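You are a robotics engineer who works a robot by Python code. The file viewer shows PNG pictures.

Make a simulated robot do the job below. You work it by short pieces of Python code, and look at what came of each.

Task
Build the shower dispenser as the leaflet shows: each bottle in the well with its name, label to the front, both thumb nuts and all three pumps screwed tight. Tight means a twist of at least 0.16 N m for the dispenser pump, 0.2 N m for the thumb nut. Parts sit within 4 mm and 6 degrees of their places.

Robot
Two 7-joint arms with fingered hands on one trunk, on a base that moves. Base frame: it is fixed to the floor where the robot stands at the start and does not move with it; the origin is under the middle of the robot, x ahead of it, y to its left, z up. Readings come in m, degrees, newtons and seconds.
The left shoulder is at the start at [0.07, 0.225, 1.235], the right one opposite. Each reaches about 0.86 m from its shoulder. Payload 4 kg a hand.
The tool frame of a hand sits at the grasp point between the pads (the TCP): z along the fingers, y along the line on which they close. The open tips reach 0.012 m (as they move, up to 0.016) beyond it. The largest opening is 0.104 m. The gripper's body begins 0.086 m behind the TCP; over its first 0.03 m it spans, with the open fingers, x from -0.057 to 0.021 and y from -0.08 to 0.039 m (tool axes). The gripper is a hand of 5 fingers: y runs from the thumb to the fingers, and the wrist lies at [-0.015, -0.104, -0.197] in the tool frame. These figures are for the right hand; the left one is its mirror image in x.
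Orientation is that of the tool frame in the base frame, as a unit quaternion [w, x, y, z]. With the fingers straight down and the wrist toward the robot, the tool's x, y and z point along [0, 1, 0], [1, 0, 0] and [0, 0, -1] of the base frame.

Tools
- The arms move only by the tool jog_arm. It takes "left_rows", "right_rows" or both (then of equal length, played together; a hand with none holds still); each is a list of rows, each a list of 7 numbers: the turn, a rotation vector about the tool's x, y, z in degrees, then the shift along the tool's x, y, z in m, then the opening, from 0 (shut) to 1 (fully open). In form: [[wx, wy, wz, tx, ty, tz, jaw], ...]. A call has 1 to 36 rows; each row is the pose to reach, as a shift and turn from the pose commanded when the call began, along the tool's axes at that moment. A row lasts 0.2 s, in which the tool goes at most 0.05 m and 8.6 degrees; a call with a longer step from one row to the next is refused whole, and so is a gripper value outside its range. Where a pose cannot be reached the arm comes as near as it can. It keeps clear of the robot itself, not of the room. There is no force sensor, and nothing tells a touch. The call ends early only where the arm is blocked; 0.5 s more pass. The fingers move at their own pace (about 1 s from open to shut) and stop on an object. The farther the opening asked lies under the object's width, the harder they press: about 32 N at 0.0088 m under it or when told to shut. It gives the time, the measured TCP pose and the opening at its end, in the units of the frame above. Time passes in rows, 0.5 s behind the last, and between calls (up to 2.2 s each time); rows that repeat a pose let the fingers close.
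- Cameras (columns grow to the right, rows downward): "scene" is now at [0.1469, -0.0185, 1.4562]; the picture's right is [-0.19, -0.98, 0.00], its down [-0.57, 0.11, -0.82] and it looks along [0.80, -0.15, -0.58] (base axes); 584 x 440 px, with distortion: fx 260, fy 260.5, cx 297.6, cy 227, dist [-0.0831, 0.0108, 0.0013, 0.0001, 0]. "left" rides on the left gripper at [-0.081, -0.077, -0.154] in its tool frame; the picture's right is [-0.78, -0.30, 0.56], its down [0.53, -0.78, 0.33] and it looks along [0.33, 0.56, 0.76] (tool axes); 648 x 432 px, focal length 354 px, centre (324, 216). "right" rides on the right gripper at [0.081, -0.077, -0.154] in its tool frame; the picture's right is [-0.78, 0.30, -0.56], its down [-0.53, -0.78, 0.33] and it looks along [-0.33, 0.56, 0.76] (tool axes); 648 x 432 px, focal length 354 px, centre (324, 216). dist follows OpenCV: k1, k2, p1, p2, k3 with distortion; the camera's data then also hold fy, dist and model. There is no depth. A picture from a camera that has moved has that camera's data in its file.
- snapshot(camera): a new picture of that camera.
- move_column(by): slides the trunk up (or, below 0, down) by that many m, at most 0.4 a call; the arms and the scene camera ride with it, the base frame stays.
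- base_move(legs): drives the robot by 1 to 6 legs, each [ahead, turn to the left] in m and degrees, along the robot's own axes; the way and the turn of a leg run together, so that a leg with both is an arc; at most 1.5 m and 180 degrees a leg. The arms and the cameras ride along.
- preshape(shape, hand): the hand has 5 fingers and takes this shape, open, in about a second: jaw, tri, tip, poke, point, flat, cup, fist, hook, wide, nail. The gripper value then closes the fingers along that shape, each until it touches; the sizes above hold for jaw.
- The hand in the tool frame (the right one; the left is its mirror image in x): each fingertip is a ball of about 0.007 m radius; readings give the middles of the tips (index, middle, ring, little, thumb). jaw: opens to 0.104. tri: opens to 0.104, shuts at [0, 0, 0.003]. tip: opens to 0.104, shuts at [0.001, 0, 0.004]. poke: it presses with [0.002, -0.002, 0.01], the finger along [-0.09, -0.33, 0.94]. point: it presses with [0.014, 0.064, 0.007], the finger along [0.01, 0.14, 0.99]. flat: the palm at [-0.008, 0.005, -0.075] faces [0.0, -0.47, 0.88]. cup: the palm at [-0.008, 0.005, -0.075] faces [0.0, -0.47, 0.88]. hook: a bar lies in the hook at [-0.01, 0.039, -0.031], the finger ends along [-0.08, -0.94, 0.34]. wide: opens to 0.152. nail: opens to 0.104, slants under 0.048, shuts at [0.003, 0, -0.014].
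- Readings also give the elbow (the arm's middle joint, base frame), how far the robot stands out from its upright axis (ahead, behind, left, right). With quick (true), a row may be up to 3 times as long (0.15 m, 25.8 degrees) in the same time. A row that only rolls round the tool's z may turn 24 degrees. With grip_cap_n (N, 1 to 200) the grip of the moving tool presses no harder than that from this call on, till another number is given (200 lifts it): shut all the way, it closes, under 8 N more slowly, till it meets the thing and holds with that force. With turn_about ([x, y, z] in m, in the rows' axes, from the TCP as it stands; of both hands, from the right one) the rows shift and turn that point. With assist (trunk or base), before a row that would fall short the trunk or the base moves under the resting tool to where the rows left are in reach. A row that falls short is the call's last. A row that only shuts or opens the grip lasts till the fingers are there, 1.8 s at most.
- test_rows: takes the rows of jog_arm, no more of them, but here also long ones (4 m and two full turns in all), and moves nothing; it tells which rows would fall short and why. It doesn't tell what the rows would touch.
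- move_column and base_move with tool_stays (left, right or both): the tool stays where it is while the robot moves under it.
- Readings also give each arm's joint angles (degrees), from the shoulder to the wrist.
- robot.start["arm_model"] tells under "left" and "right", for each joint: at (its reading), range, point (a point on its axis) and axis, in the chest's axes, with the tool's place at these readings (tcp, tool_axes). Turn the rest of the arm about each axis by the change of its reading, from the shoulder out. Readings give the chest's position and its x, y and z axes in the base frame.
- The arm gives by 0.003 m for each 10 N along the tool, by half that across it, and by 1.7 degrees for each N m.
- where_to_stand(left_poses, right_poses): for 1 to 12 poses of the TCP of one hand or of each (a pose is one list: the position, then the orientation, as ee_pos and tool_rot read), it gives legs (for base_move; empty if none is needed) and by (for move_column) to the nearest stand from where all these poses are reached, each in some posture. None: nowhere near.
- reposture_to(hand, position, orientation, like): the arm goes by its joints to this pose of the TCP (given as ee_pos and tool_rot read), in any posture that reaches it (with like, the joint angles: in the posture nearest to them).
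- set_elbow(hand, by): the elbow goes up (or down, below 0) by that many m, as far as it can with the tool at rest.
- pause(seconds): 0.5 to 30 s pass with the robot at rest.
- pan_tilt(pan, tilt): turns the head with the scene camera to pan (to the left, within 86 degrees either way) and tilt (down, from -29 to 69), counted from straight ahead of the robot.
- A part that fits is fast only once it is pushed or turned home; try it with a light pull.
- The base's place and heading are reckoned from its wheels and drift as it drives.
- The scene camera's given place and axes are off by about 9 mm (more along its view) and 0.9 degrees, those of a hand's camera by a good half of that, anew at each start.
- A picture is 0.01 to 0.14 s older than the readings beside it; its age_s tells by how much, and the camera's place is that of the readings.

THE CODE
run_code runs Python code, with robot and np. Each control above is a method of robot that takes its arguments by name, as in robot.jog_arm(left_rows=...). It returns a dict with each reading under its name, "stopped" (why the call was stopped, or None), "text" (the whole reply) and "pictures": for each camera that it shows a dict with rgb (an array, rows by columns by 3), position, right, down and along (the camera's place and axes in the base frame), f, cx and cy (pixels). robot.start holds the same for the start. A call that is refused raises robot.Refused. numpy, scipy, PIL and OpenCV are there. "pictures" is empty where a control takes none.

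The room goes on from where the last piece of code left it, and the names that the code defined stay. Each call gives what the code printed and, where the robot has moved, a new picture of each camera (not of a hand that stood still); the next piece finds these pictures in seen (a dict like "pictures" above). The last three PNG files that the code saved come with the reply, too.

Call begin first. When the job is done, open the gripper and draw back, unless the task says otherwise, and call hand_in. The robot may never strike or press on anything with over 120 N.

Request:
begin()

```text
The code runs in /workdir/runs/start0.
time_s: 0.0
left_ee_pos: [0.5015, 0.2627, 1.0048]
left_tool_rot: [0.0, 0.707, 0.707, 0.001]
left_width: 0.1039
left_shape: jaw
left_fingertips: [[-0.0066, 0.0579, 0.0028], [0.0109, 0.0592, 0.0041], [0.0285, 0.06, -0.0004], [0.0428, 0.0575, -0.0191], [-0.0003, -0.0591, 0.0018]]
left_joint angles: [24.4, 30.6, -7.7, 124.9, 28.6, -104.3, 23.5]
left_elbow: [0.2058, 0.393, 0.988]
right_ee_pos: [0.4147, -0.1363, 0.9695]
right_tool_rot: [0.0, 0.708, 0.707, 0.0]
right_width: 0.1038
right_shape: jaw
right_fingertips: [[0.0067, 0.0581, 0.0029], [-0.0111, 0.0594, 0.0036], [-0.0279, 0.0594, -0.0008], [-0.0418, 0.0566, -0.0183], [0.0003, -0.0593, 0.0023]]
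right_joint angles: [10.4, 2.5, -19.1, 139.3, -6.9, -113.2, 15.5]
right_elbow: [0.1491, -0.231, 0.9161]
trunk travel left (down, up): [-0.73, 0.21]
robot x, y, heading: [-0.002, 0.0018, 0.1]
stands out: [0.577, 0.27, 0.465, 0.308]
chest position: [0.0006, 0.0006, 1.2343]
chest axes: [[1.0, 0.0, -0.0001], [0.0, 1.0, -0.0001], [0.0001, 0.0001, 1.0]]
head pan, tilt: [-10.9, 35.2]
at 0 s; pictures: scene, right, left
```

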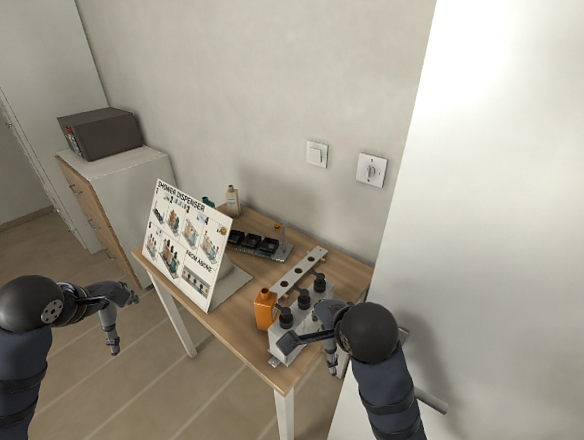

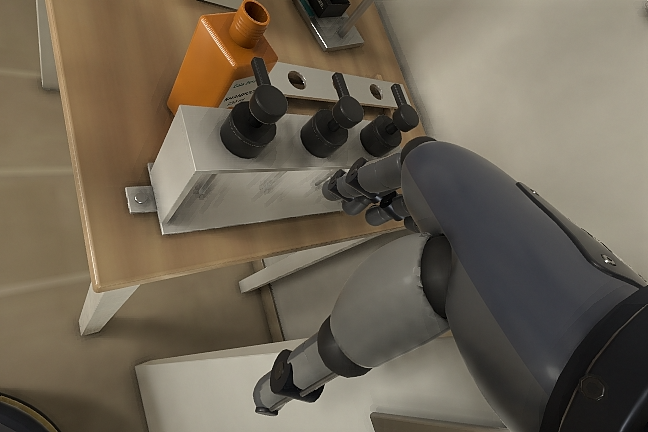

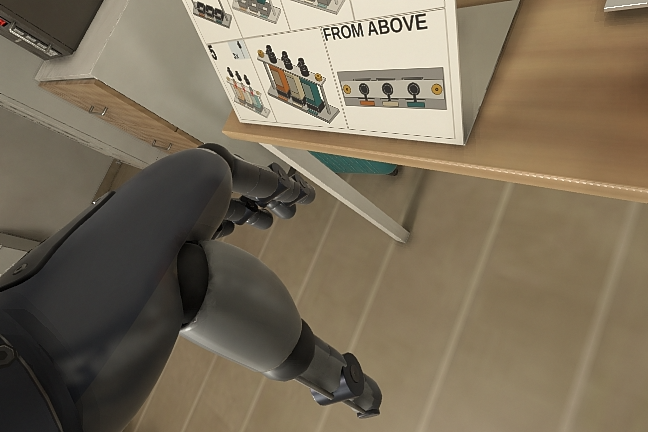

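```python
import numpy as np, cv2, json
from PIL import Image
s=robot.start
print(s.keys())
for k,v in s.items():
    if k not in('pictures','text'): print(k, v)
for k,p in s['pictures'].items():
    print(k,{a:b for a,b in p.items() if a!='rgb'})
im=Image.fromarray(s['pictures']['scene']['rgb']).crop((120,150,400,420)).resize((1120,1080),Image.LANCZOS); im.save('a.png')
```

```text
dict_keys(['stopped', 'text', 'time_s', 'left_ee_pos', 'left_tool_rot', 'left_width', 'left_shape', 'left_fingertips', 'left_joint angles', 'left_elbow', 'right_ee_pos', 'right_tool_rot', 'right_width', 'right_shape', 'right_fingertips', 'right_joint angles', 'right_elbow', 'trunk travel left (down, up)', 'robot x, y, heading', 'stands out', 'chest position', 'chest axes', 'head pan, tilt', 'pictures', 'arm_model'])
stopped None
time_s 0.0
left_ee_pos [0.5015, 0.2627, 1.0048]
left_tool_rot [0.0, 0.707, 0.707, 0.001]
left_width 0.1039
left_shape jaw
left_fingertips [[-0.0066, 0.0579, 0.0028], [0.0109, 0.0592, 0.0041], [0.0285, 0.06, -0.0004], [0.0428, 0.0575, -0.0191], [-0.0003, -0.0591, 0.0018]]
left_joint angles [24.4, 30.6, -7.7, 124.9, 28.6, -104.3, 23.5]
left_elbow [0.2058, 0.393, 0.988]
right_ee_pos [0.4147, -0.1363, 0.9695]
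right_tool_rot [0.0, 0.708, 0.707, 0.0]
right_width 0.1038
right_shape jaw
right_fingertips [[0.0067, 0.0581, 0.0029], [-0.0111, 0.0594, 0.0036], [-0.0279, 0.0594, -0.0008], [-0.0418, 0.0566, -0.0183], [0.0003, -0.0593, 0.0023]]
right_joint angles [10.4, 2.5, -19.1, 139.3, -6.9, -113.2, 15.5]
right_elbow [0.1491, -0.231, 0.9161]
trunk travel left (down, up) [-0.73, 0.21]
robot x, y, heading [-0.002, 0.0018, 0.1]
stands out [0.577, 0.27, 0.465, 0.308]
chest position [0.0006, 0.0006, 1.2343]
chest axes [[1.0, 0.0, -0.0001], [0.0, 1.0, -0.0001], [0.0001, 0.0001, 1.0]]
head pan, tilt [-10.9, 35.2]
arm_model {'left': {'at': [24.36, 30.64, -7.69, 124.88, 28.59, -104.34, 23.47], 'range': [[-66.0, 170.0], [-23.0, 147.0], [-147.0, 147.0], [2.0, 144.0], [-164.0, 164.0], [-115.0, 115.0], [-172.0, 172.0]], 'point': [[0.0698, 0.1549, 0.0001], [0.0698, 0.2249, 0.0001], [0.105, 0.2754, -0.0775], [0.2056, 0.3908, -0.2516], [0.2777, 0.3596, -0.1878], [0.3959, 0.2782, -0.0333], [0.429, 0.2782, -0.0773]], 'axis': [[0.0, -1.0, -0.0001], [0.9109, 0.0, 0.4126], [-0.355, -0.5098, 0.7836], [0.0866, -0.8526, -0.5154], [-0.5606, 0.3859, -0.7326], [-0.318, -0.9172, -0.2399], [-0.6019, -0.0002, 0.7986]], 'slides': [False, False, False, False, False, False, False], 'tcp': [0.5003, 0.2633, -0.2306], 'tool_axes': [[-0.0001, 1.0, 0.0001], [1.0, 0.0001, 0.0001], [0.0001, 0.0001, -1.0]]}, 'right': {'at': [10.45, 2.47, -19.15, 139.3, -6.88, -113.2, 15.55], 'range': [[-66.0, 170.0], [-23.0, 147.0], [-147.0, 147.0], [2.0, 144.0], [-164.0, 164.0], [-115.0, 115.0], [-172.0, 172.0]], 'point': [[0.0698, -0.1551, 0.0001], [0.0698, -0.2251, 0.0001], [0.0878, -0.2294, -0.0972], [0.1483, -0.2328, -0.321], [0.2114, -0.2039, -0.2474], [0.3105, -0.152, -0.0687], [0.3436, -0.152, -0.1126]], 'axis': [[0.0, -1.0, -0.0001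], [-0.9834, 0.0, -0.1815], [0.1813, -0.0431, -0.9825], [0.3152, -0.9438, 0.0995], [0.47, 0.2463, 0.8476], [0.2141, -0.9634, 0.1613], [0.6019, 0.0001, -0.7986]], 'slides': [False, False, False, False, False, False, False], 'tcp': [0.4149, -0.137, -0.2659], 'tool_axes': [[-0.0001, 1.0, 0.0001], [1.0, 0.0001, 0.0001], [0.0001, 0.0001, -1.0]]}}
scene {'position': array([ 0.1469, -0.0185,  1.4562]), 'right': array([-1.893e-01, -9.819e-01,  1.000e-04]), 'down': array([-0.5655,  0.1089, -0.8175]), 'along': array([ 0.8027, -0.1548, -0.5759]), 'f': 260.0, 'cx': 297.6, 'cy': 227.0, 'fy': 260.5, 'dist': array([-0.0831,  0.0108,  0.0013,  0.0001,  0.    ]), 'model': 'radial', 'age_s': 0.104}
right {'position': array([ 0.3385, -0.0551,  1.1227]), 'right': array([ 0.297 , -0.7753,  0.5574]), 'down': array([-0.7764, -0.5359, -0.3317]), 'along': array([ 0.5558, -0.3343, -0.7611]), 'f': 354.1, 'cx': 324.0, 'cy': 216.0, 'age_s': 0.124}
left {'position': array([0.4233, 0.1823, 1.1582]), 'right': array([-0.2943, -0.7766, -0.5571]), 'down': array([-0.7765,  0.534 , -0.3343]), 'along': array([ 0.5571,  0.3342, -0.7602]), 'f': 354.1, 'cx': 324.0, 'cy': 216.0, 'age_s': 0.109}
at 0 s; pictures: a.png
```

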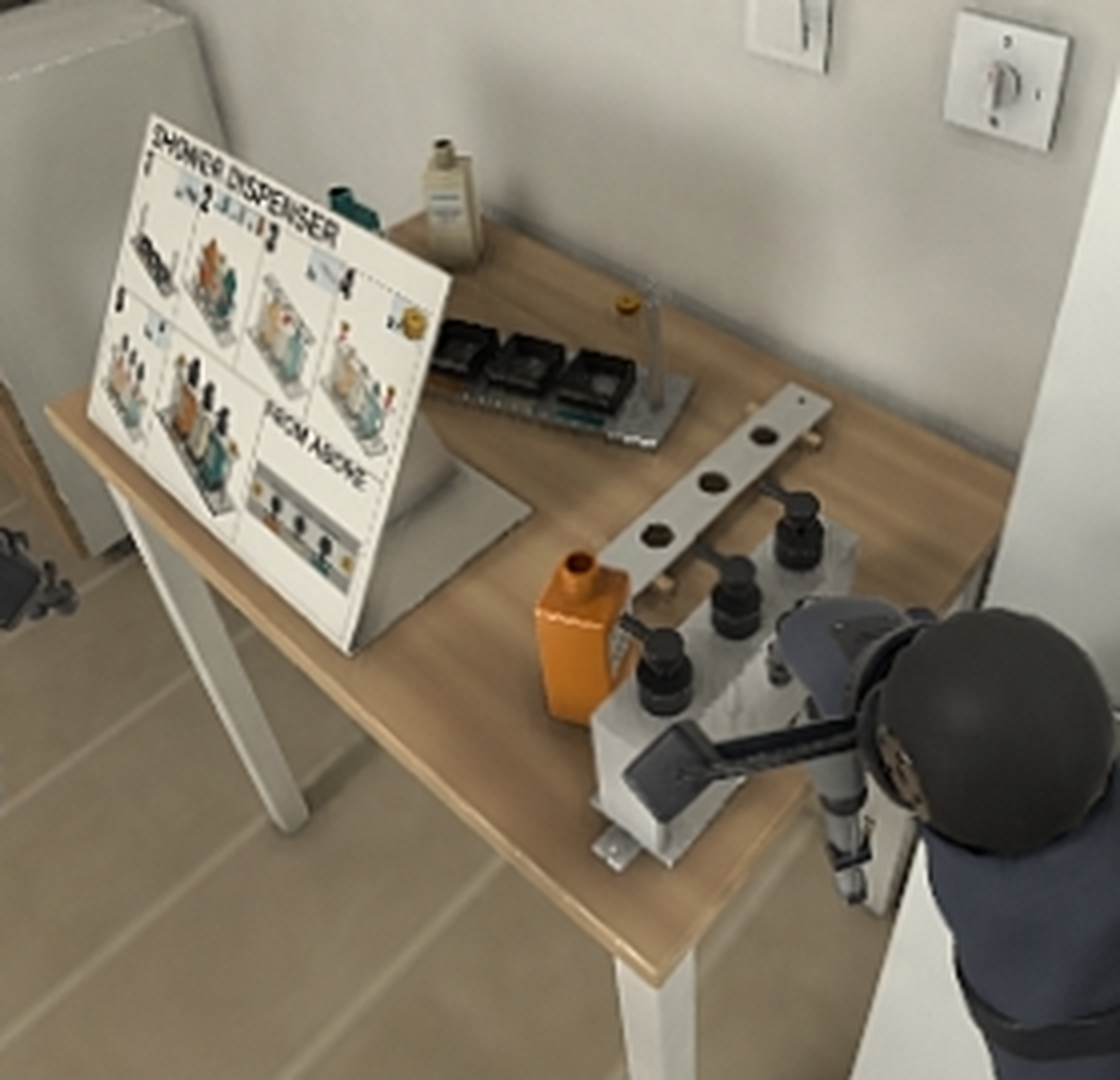

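```python
from scipy.spatial.transform import Rotation as Rot, Slerp
np.set_printoptions(precision=4,suppress=True,linewidth=160)
def ray(p,u,v):
    fy=p.get('fy',p['f'])
    if 'dist' in p and p['dist'] is not None:
        K=np.array([[p['f'],0,p['cx']],[0,fy,p['cy']],[0,0,1.]])
        x,y=cv2.undistortPointsIter(np.array([[[u,v]]],float),K,np.array(p['dist'],float),None,None,(3,100,1e-10))[0,0] if hasattr(cv2,'undistortPointsIter') else cv2.undistortPoints(np.array([[[u,v]]],float),K,np.array(p['dist'],float))[0,0]
    else:
        x,y=(u-p['cx'])/p['f'],(v-p['cy'])/fy
    d=x*np.array(p['right'])+y*np.array(p['down'])+np.array(p['along'])
    return np.array(p['position'],float),d/np.linalg.norm(d)
def proj(p,X):
    X=np.atleast_2d(X)-p['position']
    x=X@p['right']/(X@p['along']); y=X@p['down']/(X@p['along'])
    if 'dist' in p and p['dist'] is not None:
        k1,k2,p1,p2,k3=p['dist']; r2=x*x+y*y; c=1+k1*r2+k2*r2**2+k3*r2**3
        x,y=x*c+2*p1*x*y+p2*(r2+2*x*x), y*c+p1*(r2+2*y*y)+2*p2*x*y
    return np.stack([x*p['f']+p['cx'],y*p.get('fy',p['f'])+p['cy']],1)
def onz(p,u,v,z):
    o,d=ray(p,u,v); return o+d*(z-o[2])/d[2]
def tri(*obs):
    A=np.zeros((3,3));b=np.zeros(3);rs=[]
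    for p,u,v in obs:
        o,d=ray(p,u,v);M=np.eye(3)-np.outer(d,d);A+=M;b+=M@o;rs.append((o,M))
    X=np.linalg.solve(A,b)
    return X,np.array([np.linalg.norm(M@(X-o)) for o,M in rs])
P0=s['pictures']
print('corner',tri((P0['scene'],283.7,393.7),(P0['right'],97,290)))
print('orange mouth',tri((P0['scene'],120+580/4,150+562/4),(P0['right'],256,12)))
print('leaflet br',tri((P0['scene'],120+348/4,150+652/4),(P0['left'],462,144)))
print('table left',tri((P0['scene'],120+46/4,150+408/4),(P0['left'],223,131)))
for n,(u,v) in dict(c1=(655,975),c2=(46,408),c3=(1010,470),c4=(450,200)).items():
    print(n,onz(P0['scene'],120+u/4,150+v/4,0.72))
```

```text
corner (array([ 0.3885, -0.0386,  0.8386]), array([0.0046, 0.0046]))
orange mouth (array([ 0.6184, -0.0201,  0.9232]), array([0.0015, 0.0015]))
leaflet br (array([0.6469, 0.1529, 0.8254]), array([0.0034, 0.0034]))
table left (array([1.1379, 0.554 , 0.7091]), array([0.0026, 0.0026]))
c1 [ 0.4365 -0.0374  0.72  ]
c2 [1.1245 0.5487 0.72  ]
c3 [ 0.8362 -0.4609  0.72  ]
c4 [1.5117 0.1035 0.72  ]
at 0 s; pictures: none, as the robot has not moved
```

```python
ims=[];H={}
for pan,tilt in [(-70,45),(60,45),(0,69),(0,35)]:
    r=robot.pan_tilt(pan=pan,tilt=tilt)
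    p=r['pictures'].get('scene') or robot.snapshot(camera='scene')['pictures']['scene']
    H[(pan,tilt)]=p; ims.append(p['rgb'])
Image.fromarray(np.vstack([np.hstack(ims[:2]),np.hstack(ims[2:])])).save('a.png')
print(r['text'])
```

```text
time_s: 7.3
left_ee_pos: [0.5015, 0.2627, 1.0048]
left_tool_rot: [0.0, 0.707, 0.707, 0.001]
left_width: 0.1039
left_shape: jaw
left_fingertips: [[-0.0066, 0.0579, 0.0028], [0.0109, 0.0592, 0.0041], [0.0285, 0.06, -0.0004], [0.0428, 0.0575, -0.0191], [-0.0003, -0.0591, 0.0018]]
left_joint angles: [24.4, 30.6, -7.7, 124.9, 28.6, -104.3, 23.5]
left_elbow: [0.2058, 0.393, 0.988]
right_ee_pos: [0.4147, -0.1363, 0.9695]
right_tool_rot: [0.0, 0.708, 0.707, 0.0]
right_width: 0.1038
right_shape: jaw
right_fingertips: [[0.0067, 0.0581, 0.0029], [-0.0111, 0.0594, 0.0036], [-0.0279, 0.0594, -0.0008], [-0.0418, 0.0566, -0.0183], [0.0003, -0.0593, 0.0023]]
right_joint angles: [10.4, 2.5, -19.1, 139.3, -6.9, -113.2, 15.5]
right_elbow: [0.1491, -0.231, 0.9161]
trunk travel left (down, up): [-0.73, 0.21]
robot x, y, heading: [-0.002, 0.0018, 0.1]
stands out: [0.577, 0.27, 0.465, 0.308]
chest position: [0.0006, 0.0006, 1.2343]
chest axes: [[1.0, 0.0, -0.0001], [0.0, 1.0, -0.0001], [0.0001, 0.0001, 1.0]]
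head pan, tilt: [0.0, 35.1]
at 7 s; pictures: scene, a.png
```

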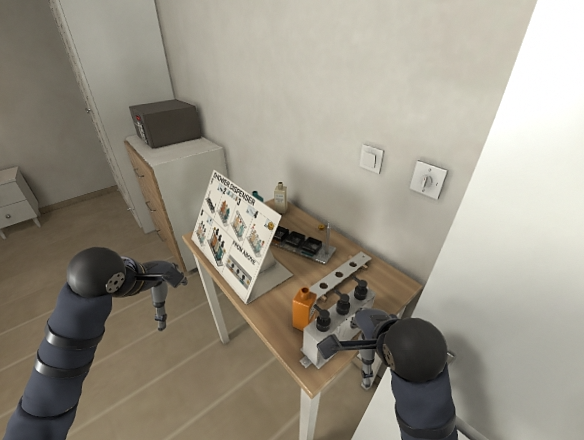

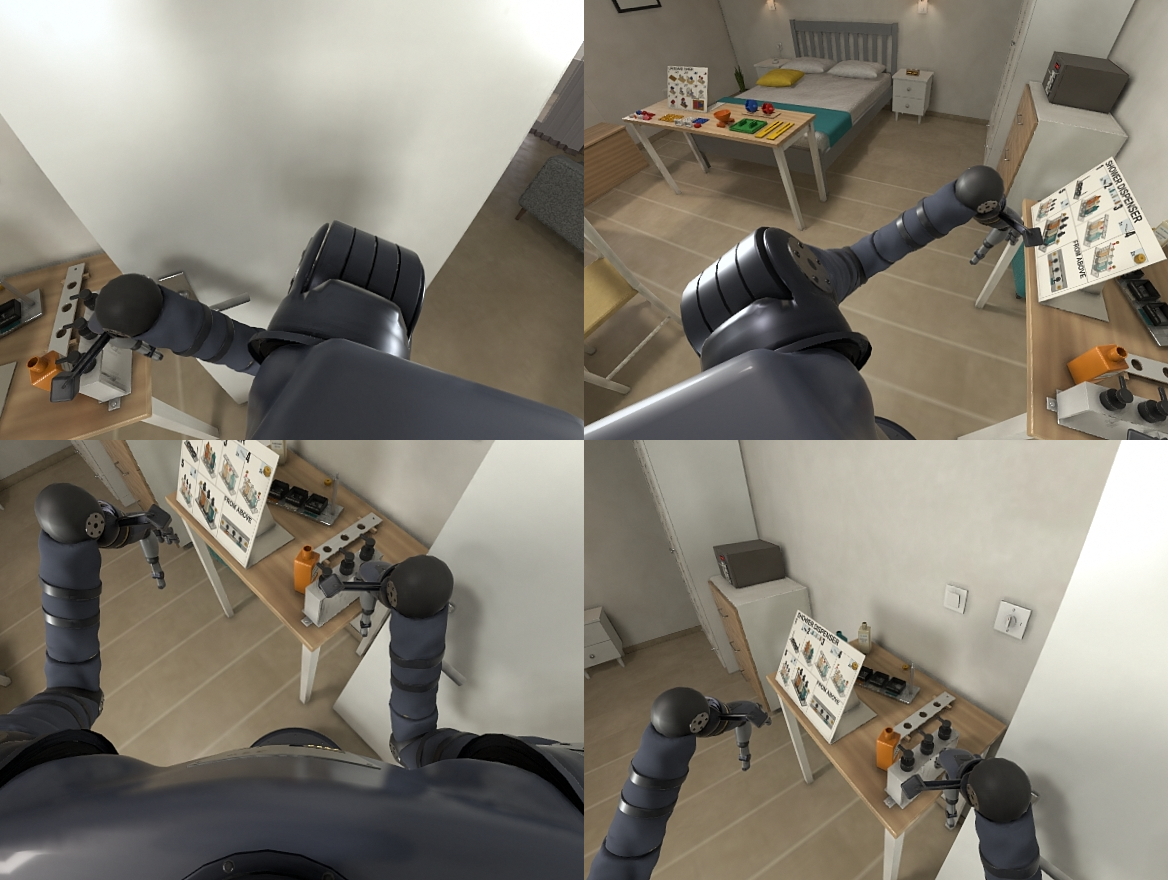

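```python
p=H[(0,69)]
print('door bottom corner',onz(p,333,267,0),onz(P0['right'],135,364,0))
print('door bottom other',onz(p,385,325,0),onz(p,368,205,0),onz(P0['right'],290,340,0))
print('near leg foot',onz(p,305,261,0),onz(P0['right'],90,332,0))
print('left leg foot',onz(p,229,175,0),onz(P0['left'],404,240,0), onz(P0['scene'],193,356,0))
q=H[(-70,45)]
print('handle tip',tri((q,247,298),(p,463,241),(P0['scene'],446,408)))
ims=[Image.fromarray(x['rgb']).resize((1168,880),Image.LANCZOS) for x in (p,q)]
ims[0].save('a.png');ims[1].save('b.png')
```

```text
door bottom corner [ 0.4225 -0.1948  0.    ] [ 0.4067 -0.1906  0.    ]
door bottom other [ 0.1167 -0.451   0.    ] [ 0.8006 -0.4263  0.    ] [ 0.6466 -0.5949  0.    ]
near leg foot [ 0.4565 -0.0411  0.    ] [ 0.4339 -0.0528  0.    ]
left leg foot [1.013  0.4364 0.    ] [0.9815 0.4308 0.    ] [1.0145 0.4347 0.    ]
handle tip (array([ 0.2482, -0.279 ,  1.0059]), array([0.0064, 0.0059, 0.0036]))
at 7 s; pictures: a.png, b.png
```

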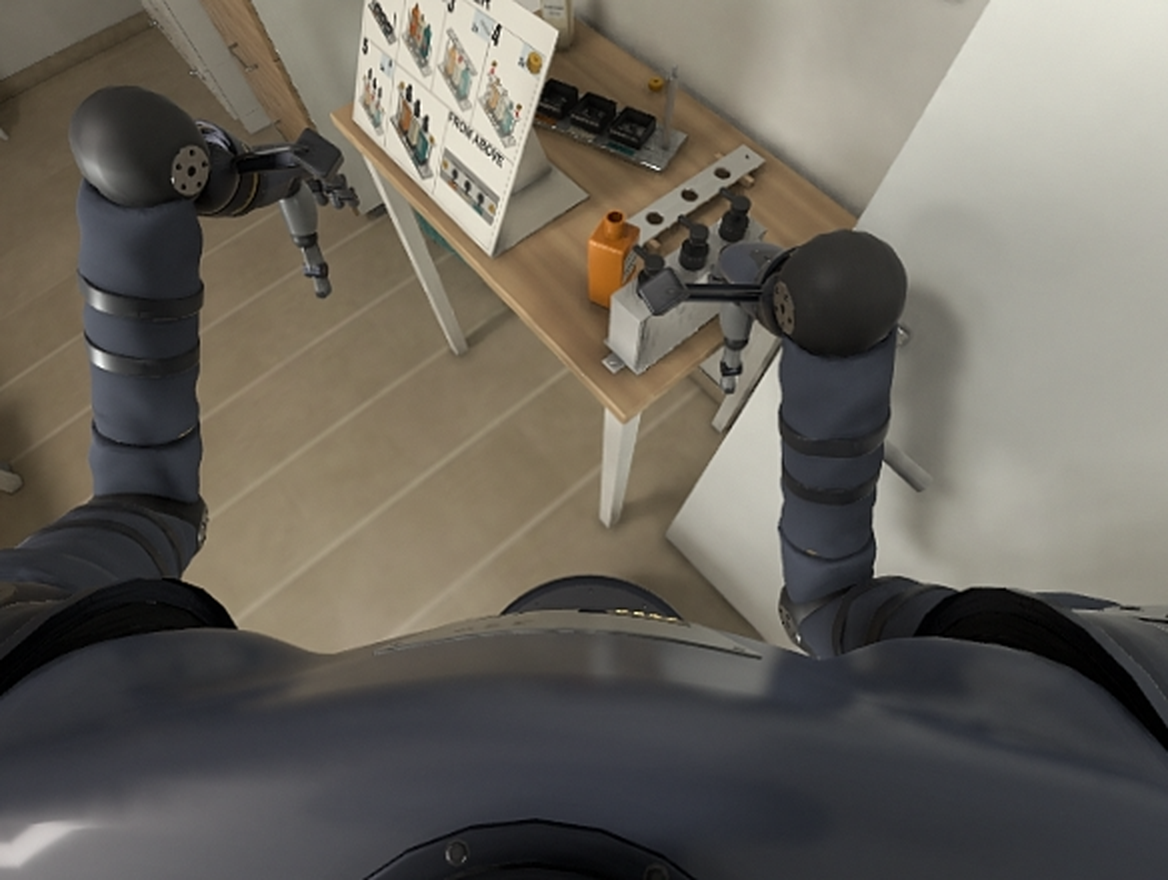

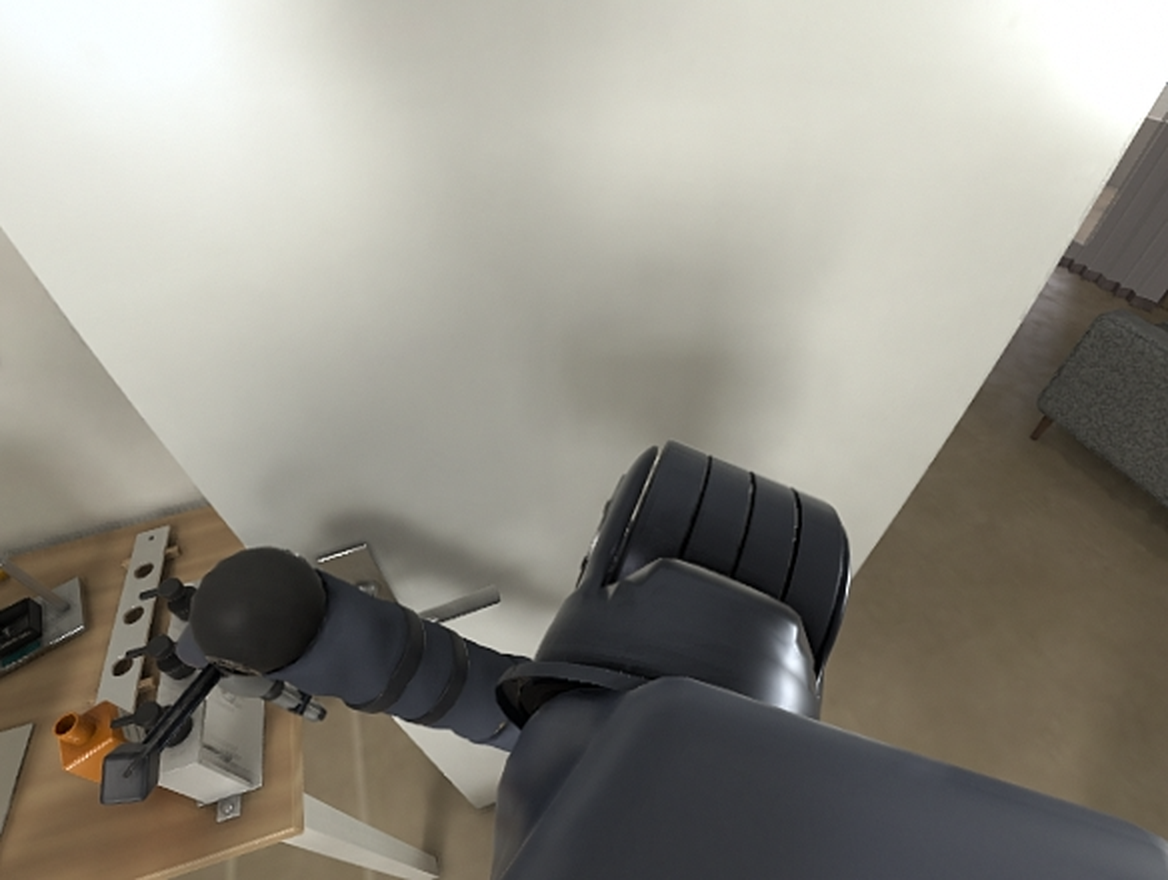

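```python
ST={k:v for k,v in r.items() if k!='pictures'}
def upd(r):
    global ST
    for k,v in r.items():
        if k not in('pictures',): ST[k]=v
    if r.get('stopped'): print('STOPPED:',r['stopped'])
    return r
def q2R(q): return Rot.from_quat([q[1],q[2],q[3],q[0]]).as_matrix()
def R2q(R):
    q=Rot.from_matrix(R).as_quat(); return [float(q[3]),float(q[0]),float(q[1]),float(q[2])]
def pose(h): return np.array(ST[h+'_ee_pos'],float), q2R(ST[h+'_tool_rot'])
CMD={h:pose(h) for h in('left','right')}
JAW={'left':1.0,'right':1.0}
def sync(h=None):
    for k in ([h] if h else ['left','right']): CMD[k]=pose(k)
def Rz(a): return Rot.from_euler('z',a,degrees=True).as_matrix()
def Rax(ax,a): ax=np.array(ax,float); return Rot.from_rotvec(ax/np.linalg.norm(ax)*np.radians(a)).as_matrix()
def mkrow(h,p,R,j):
    p0,R0=CMD[h]
    return [float(x) for x in np.r_[np.degrees(Rot.from_matrix(R0.T@R).as_rotvec()),R0.T@(p-p0),j]]
def interp(p0,R0,p1,R1,step,ang):
    a=np.degrees(np.linalg.norm(Rot.from_matrix(R0.T@R1).as_rotvec()))
    n=int(max(1,np.ceil(np.linalg.norm(p1-p0)/step-1e-6),np.ceil(a/ang-1e-6)))
    rv=Rot.from_matrix(R0.T@R1).as_rotvec()
    return [(p0+(p1-p0)*i/n,R0@Rot.from_rotvec(rv*i/n).as_matrix()) for i in range(1,n+1)]
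def play(h,path,**kw):
    # path: list of (p,R,jaw)
    r=None
    for i in range(0,len(path),36):
        ch=path[i:i+36]
        rows=[mkrow(h,*x) for x in ch]
        r=upd(robot.jog_arm(**{h+'_rows':rows},**kw))
        JAW[h]=ch[-1][2]
        if r.get('stopped'):
            print(r['text'][:600]); sync(h); return r
        CMD[h]=(ch[-1][0].copy(),ch[-1][1].copy())
    return r
def err(h):
    p,R=pose(h); return (p-CMD[h][0])*1000, np.degrees(Rot.from_matrix(R@CMD[h][1].T).as_rotvec())
def rep(h):
    p,R=pose(h); e,a=err(h)
    print(h,'p',p,'err mm',e.round(1),'deg',a.round(1),'w',ST[h+'_width'],'J',ST[h+'_joint angles'],'elb',ST[h+'_elbow'])
def go(h,p=None,R=None,j=None,step=0.03,ang=7,d=None,v=True,**kw):
    p0,R0=CMD[h]
    p=p0 if p is None else np.array(p,float)
    if d is not None: p=p+np.array(d,float)
    R=R0 if R is None else R
    j=JAW[h] if j is None else j
    r=play(h,[(a,b,j) for a,b in interp(p0,R0,p,R,step,ang)],**kw)
    if v: rep(h)
    return r
def test(h,*poses):
    rows=[mkrow(h,np.array(p,float),R,JAW[h]) for p,R in poses]
    r=robot.test_rows(**{h+'_rows':rows}); print(r['text']); return r
def snap(c):
    r=robot.snapshot(camera=c); return r['pictures'][c]
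def crop(p,box,sc,name,grid=True):
    from PIL import ImageDraw
    x0,y0,x1,y1=box
    rgb=p['rgb'] if isinstance(p,dict) else p
    im=Image.fromarray(rgb).crop(box).resize((int((x1-x0)*sc),int((y1-y0)*sc)),Image.BICUBIC)
    if name: im.save(name)
    return im
go('right',d=[-0.02,0.06,0.05])
r=upd(robot.move_column(by=0.2)); sync(); print(r['text'])
```

```text
STOPPED: stopped in row 1 (right hand): the arm was blocked; the commanded pose is now the measured one
time_s: 9.4
left_ee_pos: [0.5016, 0.2629, 1.0046]
left_tool_rot: [0.0, 0.707, 0.707, 0.001]
left_width: 0.1039
left_shape: jaw
left_fingertips: [[-0.0066, 0.0579, 0.0028], [0.0109, 0.0592, 0.0041], [0.0285, 0.06, -0.0004], [0.0428, 0.0575, -0.0191], [-0.0003, -0.0591, 0.0018]]
left_joint angles: [24.4, 30.6, -7.7, 124.8, 28.6, -104.3, 23.5]
left_elbow: [0.2058, 0.393, 0.988]
right_ee_pos: [0.4135, -0.1353, 0.9674]
right_tool_rot: [0.0, 0.708, 0.707, 0.0]
right_width: 0.104
right_shape: jaw
right_fingertips: [[0.0067, 0.0581, 0.0029], [-0.0111, 0.0594, 0.0036], [-0.0279, 0.0594, -0.0008], [-0.0
right p [ 0.4135 -0.1353  0.9674] err mm [0. 0. 0.] deg [0. 0. 0.] w 0.104 J [40.3, 41.2, -54.8, 139.3, 26.1, -103.9, 68.1] elb [0.2477, -0.432, 1.0439]
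time_s: 12.5
left_ee_pos: [0.5009, 0.2638, 1.2038]
left_tool_rot: [0.0, 0.707, 0.707, 0.0]
left_width: 0.1039
left_shape: jaw
left_fingertips: [[-0.0066, 0.0579, 0.0028], [0.0109, 0.0592, 0.0041], [0.0285, 0.06, -0.0004], [0.0428, 0.0575, -0.0191], [-0.0003, -0.0591, 0.0018]]
left_joint angles: [24.3, 30.6, -7.8, 124.9, 28.5, -104.3, 23.5]
left_elbow: [0.2047, 0.3922, 1.1834]
right_ee_pos: [0.4139, -0.136, 1.1654]
right_tool_rot: [0.0, 0.708, 0.707, 0.0]
right_width: 0.104
right_shape: jaw
right_fingertips: [[0.0067, 0.0581, 0.0029], [-0.0111, 0.0594, 0.0036], [-0.0279, 0.0594, -0.0008], [-0.0418, 0.0566, -0.0183], [0.0003, -0.0593, 0.0023]]
right_joint angles: [40.6, 41.4, -55.1, 139.3, 26.2, -103.8, 68.3]
right_elbow: [0.2467, -0.43, 1.2488]
trunk travel left (down, up): [-0.93, 0.01]
robot x, y, heading: [-0.002, 0.0018, 0.1]
stands out: [0.577, 0.27, 0.465, 0.508]
chest position: [0.0005, 0.001, 1.4355]
chest axes: [[1.0, 0.0, 0.0], [0.0, 1.0, -0.0002], [0.0, 0.0002, 1.0]]
head pan, tilt: [0.0, 35.1]
at 12 s; pictures: scene, right, left
```

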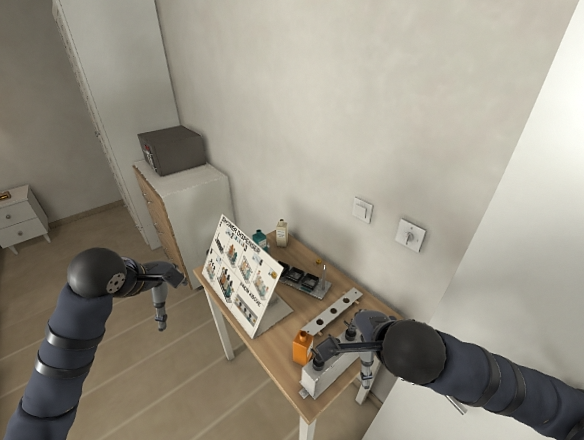

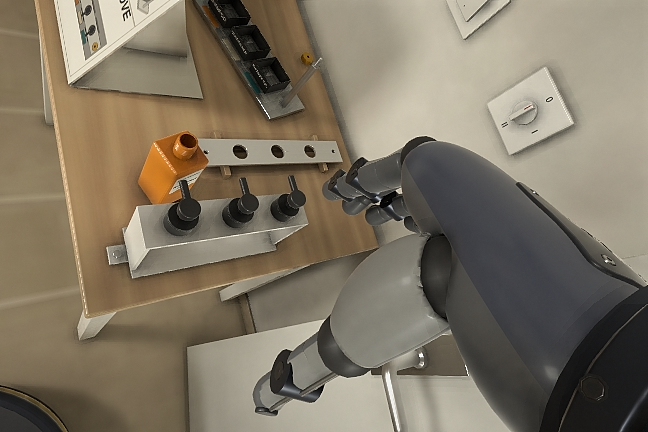

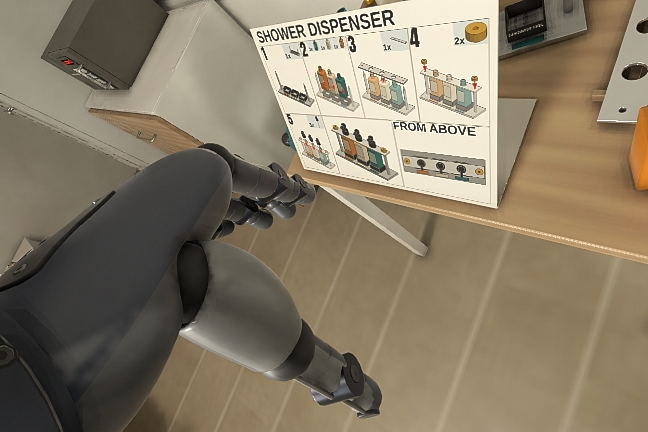

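```python
P1=seen
print('door corner before',onz(P0['right'],135,364,0),'now',onz(P1['right'],188,347,0))
print('door edge pts now',onz(P1['right'],193,430,0), 'before', onz(P0['right'],150,430,0))
print('table corner',tri((P0['right'],97,290),(P1['right'],86,317),(P1['scene'],311,422),(P0['scene'],283.7,393.7)))
print('leaflet br',tri((P0['left'],462,144),(P1['left'],497,208),(P1['right'],70,85)))
print('orange',tri((P0['right'],256,12),(P1['right'],187,141)))
r=upd(robot.pan_tilt(pan=-70,tilt=45)); q2=r['pictures']['scene']
crop(q2,(0,0,584,440),2,'a.png'); crop(P1['left'],(240,0,520,220),4,'b.png')
```

```text
door corner before [ 0.4067 -0.1906  0.    ] now [ 0.5237 -0.3368  0.    ]
door edge pts now [ 0.3112 -0.4738  0.    ] before [ 0.2846 -0.307   0.    ]
table corner (array([ 0.3915, -0.0385,  0.837 ]), array([0.006 , 0.0021, 0.0054, 0.0043]))
leaflet br (array([0.6504, 0.1519, 0.8109]), array([0.0021, 0.0009, 0.0019]))
orange (array([ 0.5918, -0.0217,  0.9414]), array([0.0004, 0.0004]))
Traceback (most recent call last):
  File "code6", line 8, in <module>
    r=upd(robot.pan_tilt(pan=-70,tilt=45)); q2=r['pictures']['scene']
                                               ~~~~~~~~~~~~~^^^^^^^^^
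KeyError: 'scene'
at 14 s; pictures: scene
```

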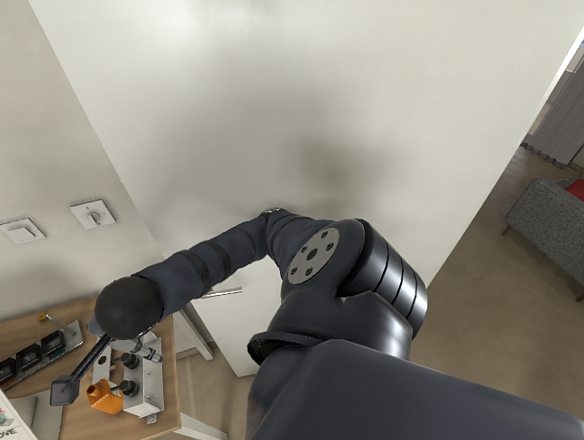

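```python
import pickle
q2=seen['scene']
pickle.dump(dict(P0=P0,P1=P1,H=H,q2=q2),open('ref.pkl','wb'))
def look(pan,tilt):
    upd(robot.pan_tilt(pan=pan,tilt=tilt)); return snap('scene')
r=upd(robot.set_elbow(hand='right',by=-0.12)); sync(); rep('right')
q3=snap('scene'); pr=snap('right')
print('door corner now',onz(pr,188,347,0))
crop(P1['left'],(240,0,520,220),4,'b.png')
```

```text
right p [ 0.4138 -0.1348  1.1671] err mm [0. 0. 0.] deg [0. 0. 0.] w 0.104 J [15.2, 14.2, -26.1, 139.3, 2.6, -113.6, 30.5] elb [0.1736, -0.3017, 1.1305]
door corner now [ 0.5238 -0.3382  0.    ]
at 16 s; pictures: scene, b.png
```

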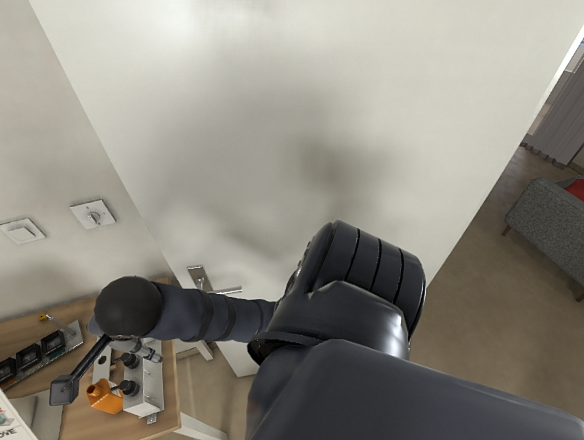

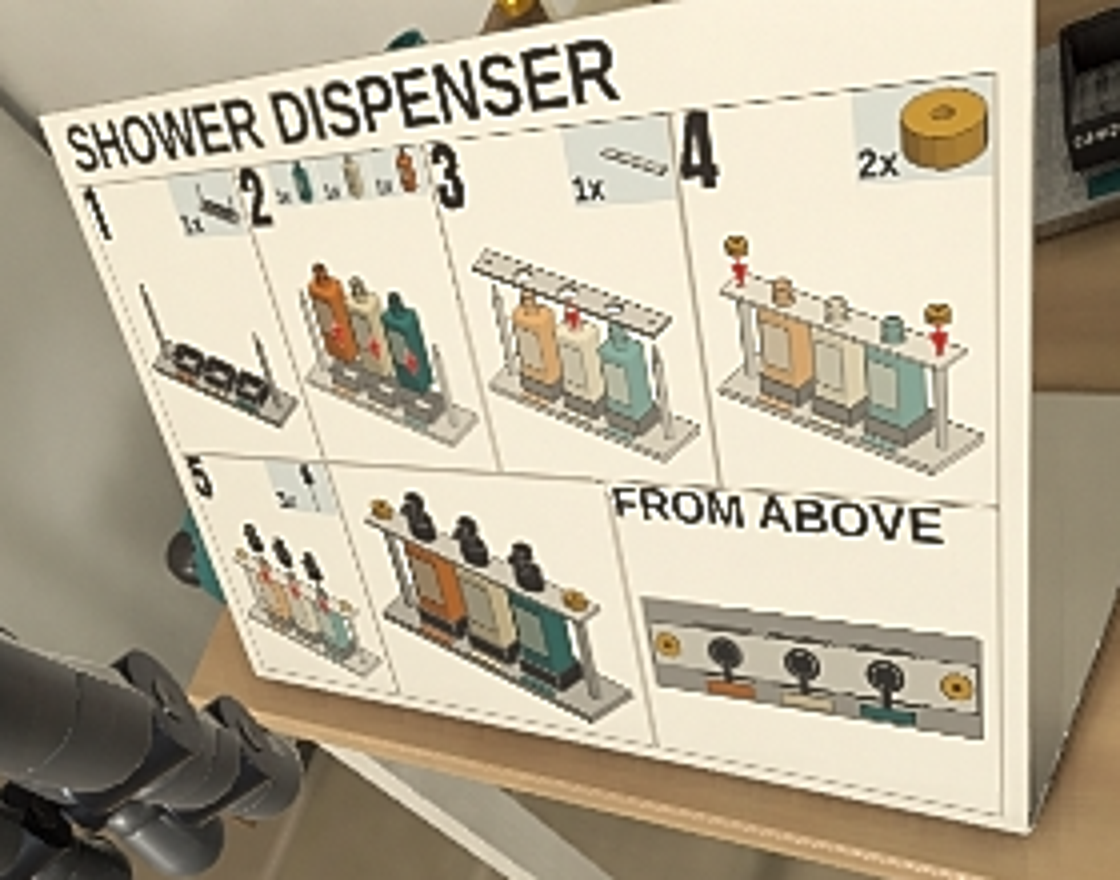

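```python
a=look(60,55); b=look(86,55)
Image.fromarray(np.hstack([a['rgb'],b['rgb']])).save('a.png')
def floorgrid(p,name,sc=2):
    from PIL import ImageDraw
    im=crop(p,(0,0,p['rgb'].shape[1],p['rgb'].shape[0]),sc,None); d=ImageDraw.Draw(im)
    for x in np.arange(-1,1.6,0.25):
        for y in np.arange(-0.5,1.8,0.25):
            X=np.array([x,y,0.]); v=X-p['position']
            if v@p['along']/np.linalg.norm(v)<0.5: continue
            u=proj(p,X)[0]*sc; d.ellipse([u[0]-2,u[1]-2,u[0]+2,u[1]+2],fill='red'); d.text((u[0]+3,u[1]),'%.2f,%.2f'%(x,y),fill='yellow')
    im.save(name)
floorgrid(a,'a.png')
```

```text
at 20 s; pictures: scene, a.png
```

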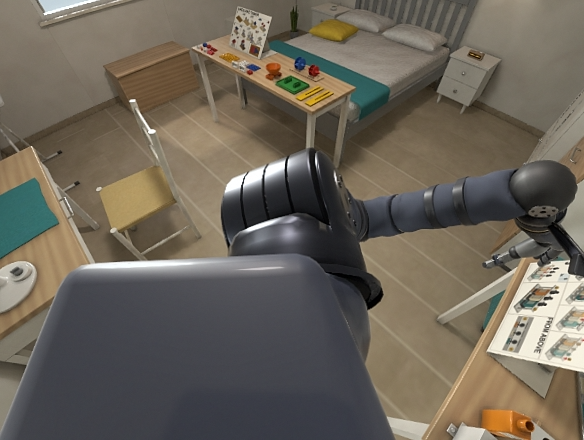

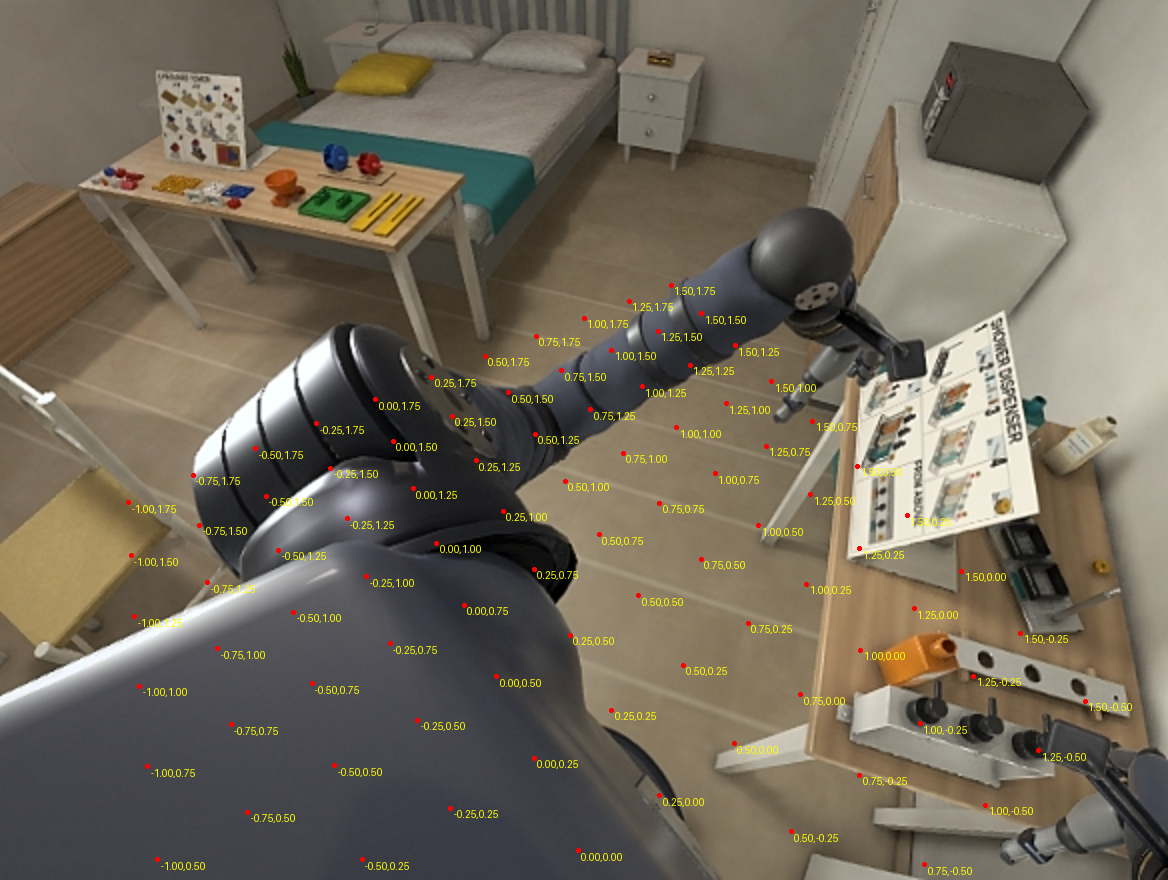

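```python
print('leaf top right',tri((P0['scene'],232,218),(P1['scene'],280,266),(a,519,256.5)))
print('leaf top left',tri((P0['scene'],158,178.7),(P1['scene'],223,213),(a,502,155.5),(P1['left'],250,29)))
upd(robot.pan_tilt(pan=-60,tilt=50))
r=upd(robot.base_move(legs=[[0,55],[0.55,0]])); sync(); print(r['text'])
```

```text
leaf top right (array([0.7255, 0.0461, 1.0902]), array([0.0047, 0.0141, 0.014 ]))
leaf top left (array([1.0797, 0.3184, 1.0634]), array([0.0067, 0.0094, 0.0093, 0.0067]))
time_s: 28.0
left_ee_pos: [0.397, 0.9991, 1.2054]
left_tool_rot: [0.001, 0.307, 0.952, 0.001]
left_width: 0.1039
left_shape: jaw
left_fingertips: [[-0.0066, 0.0579, 0.0028], [0.0109, 0.0592, 0.0041], [0.0285, 0.06, -0.0004], [0.0428, 0.0575, -0.0191], [-0.0003, -0.0591, 0.0018]]
left_joint angles: [24.6, 30.6, -7.7, 124.8, 28.6, -104.5, 23.5]
left_elbow: [0.1211, 0.8336, 1.1845]
right_ee_pos: [0.6697, 0.6951, 1.1667]
right_tool_rot: [-0.001, 0.305, 0.952, 0.0]
right_width: 0.104
right_shape: jaw
right_fingertips: [[0.0067, 0.0581, 0.0029], [-0.0111, 0.0594, 0.0036], [-0.0279, 0.0594, -0.0008], [-0.0418, 0.0566, -0.0183], [0.0003, -0.0593, 0.0023]]
right_joint angles: [15.2, 14.4, -26.2, 139.3, 2.9, -113.6, 30.4]
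right_elbow: [0.662, 0.4031, 1.1308]
trunk travel left (down, up): [-0.929, 0.011]
robot x, y, heading: [0.32, 0.4364, 54.2]
stands out: [0.575, 0.27, 0.464, 0.368]
chest position: [0.3183, 0.4392, 1.4347]
chest axes: [[0.584, 0.8118, 0.0015], [-0.8118, 0.584, 0.0], [-0.0009, -0.0012, 1.0]]
head pan, tilt: [-60.1, 50.1]
at 28 s; pictures: scene, right, left
```

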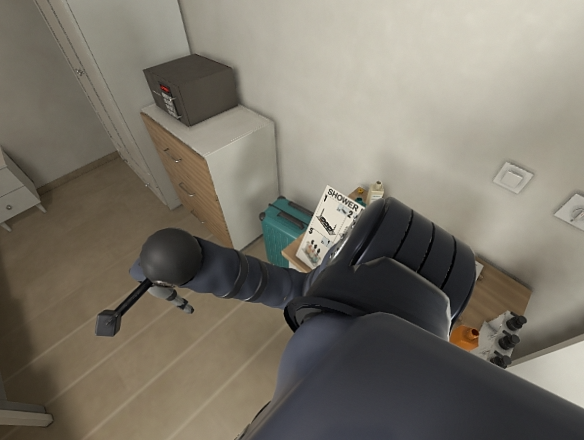

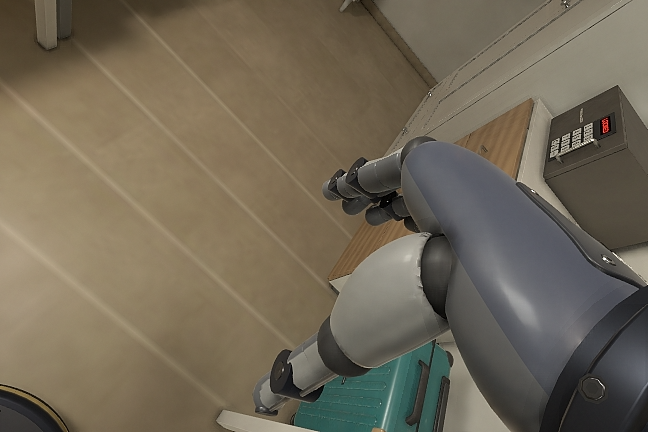

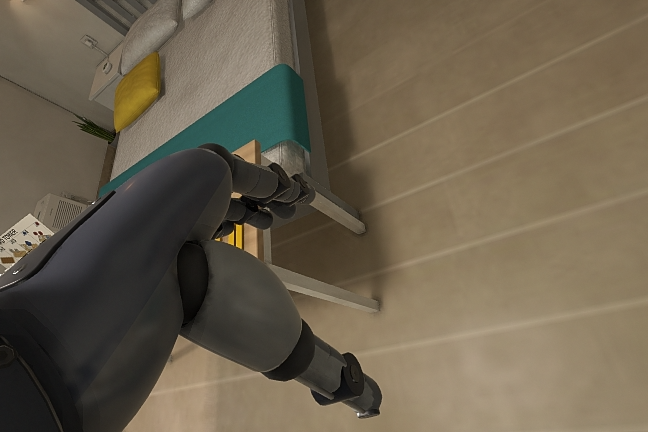

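```python
upd(robot.pan_tilt(pan=0,tilt=55))
r=upd(robot.base_move(legs=[[0.08,0],[0,-103.5]])); sync(); print(r['text'])
P2={k:snap(k) for k in('scene','left','right')}
crop(P2['scene'],(130,60,450,320),3.5,'a.png')
```

```text
time_s: 35.2
left_ee_pos: [0.8952, 0.3043, 1.2051]
left_tool_rot: [0.0, 0.935, 0.355, 0.0]
left_width: 0.1039
left_shape: jaw
left_fingertips: [[-0.0066, 0.0579, 0.0028], [0.0109, 0.0592, 0.0041], [0.0285, 0.06, -0.0004], [0.0428, 0.0575, -0.0191], [-0.0003, -0.0591, 0.0018]]
left_joint angles: [24.6, 30.6, -7.8, 124.8, 28.6, -104.5, 23.5]
left_elbow: [0.798, 0.6117, 1.1828]
right_ee_pos: [0.5389, 0.1062, 1.1664]
right_tool_rot: [-0.001, 0.934, 0.357, -0.001]
right_width: 0.104
right_shape: jaw
right_fingertips: [[0.0067, 0.0581, 0.0029], [-0.0111, 0.0594, 0.0036], [-0.0279, 0.0594, -0.0008], [-0.0418, 0.0566, -0.0183], [0.0003, -0.0593, 0.0023]]
right_joint angles: [15.2, 14.4, -26.1, 139.3, 3.0, -113.5, 30.3]
right_elbow: [0.2566, 0.1784, 1.1267]
trunk travel left (down, up): [-0.929, 0.011]
robot x, y, heading: [0.365, 0.5029, -48.4]
stands out: [0.577, 0.27, 0.465, 0.367]
chest position: [0.3656, 0.505, 1.4341]
chest axes: [[0.6633, -0.7483, 0.0], [0.7483, 0.6633, -0.0004], [0.0003, 0.0002, 1.0]]
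head pan, tilt: [0.0, 54.9]
at 35 s; pictures: scene, right, left, a.png
```

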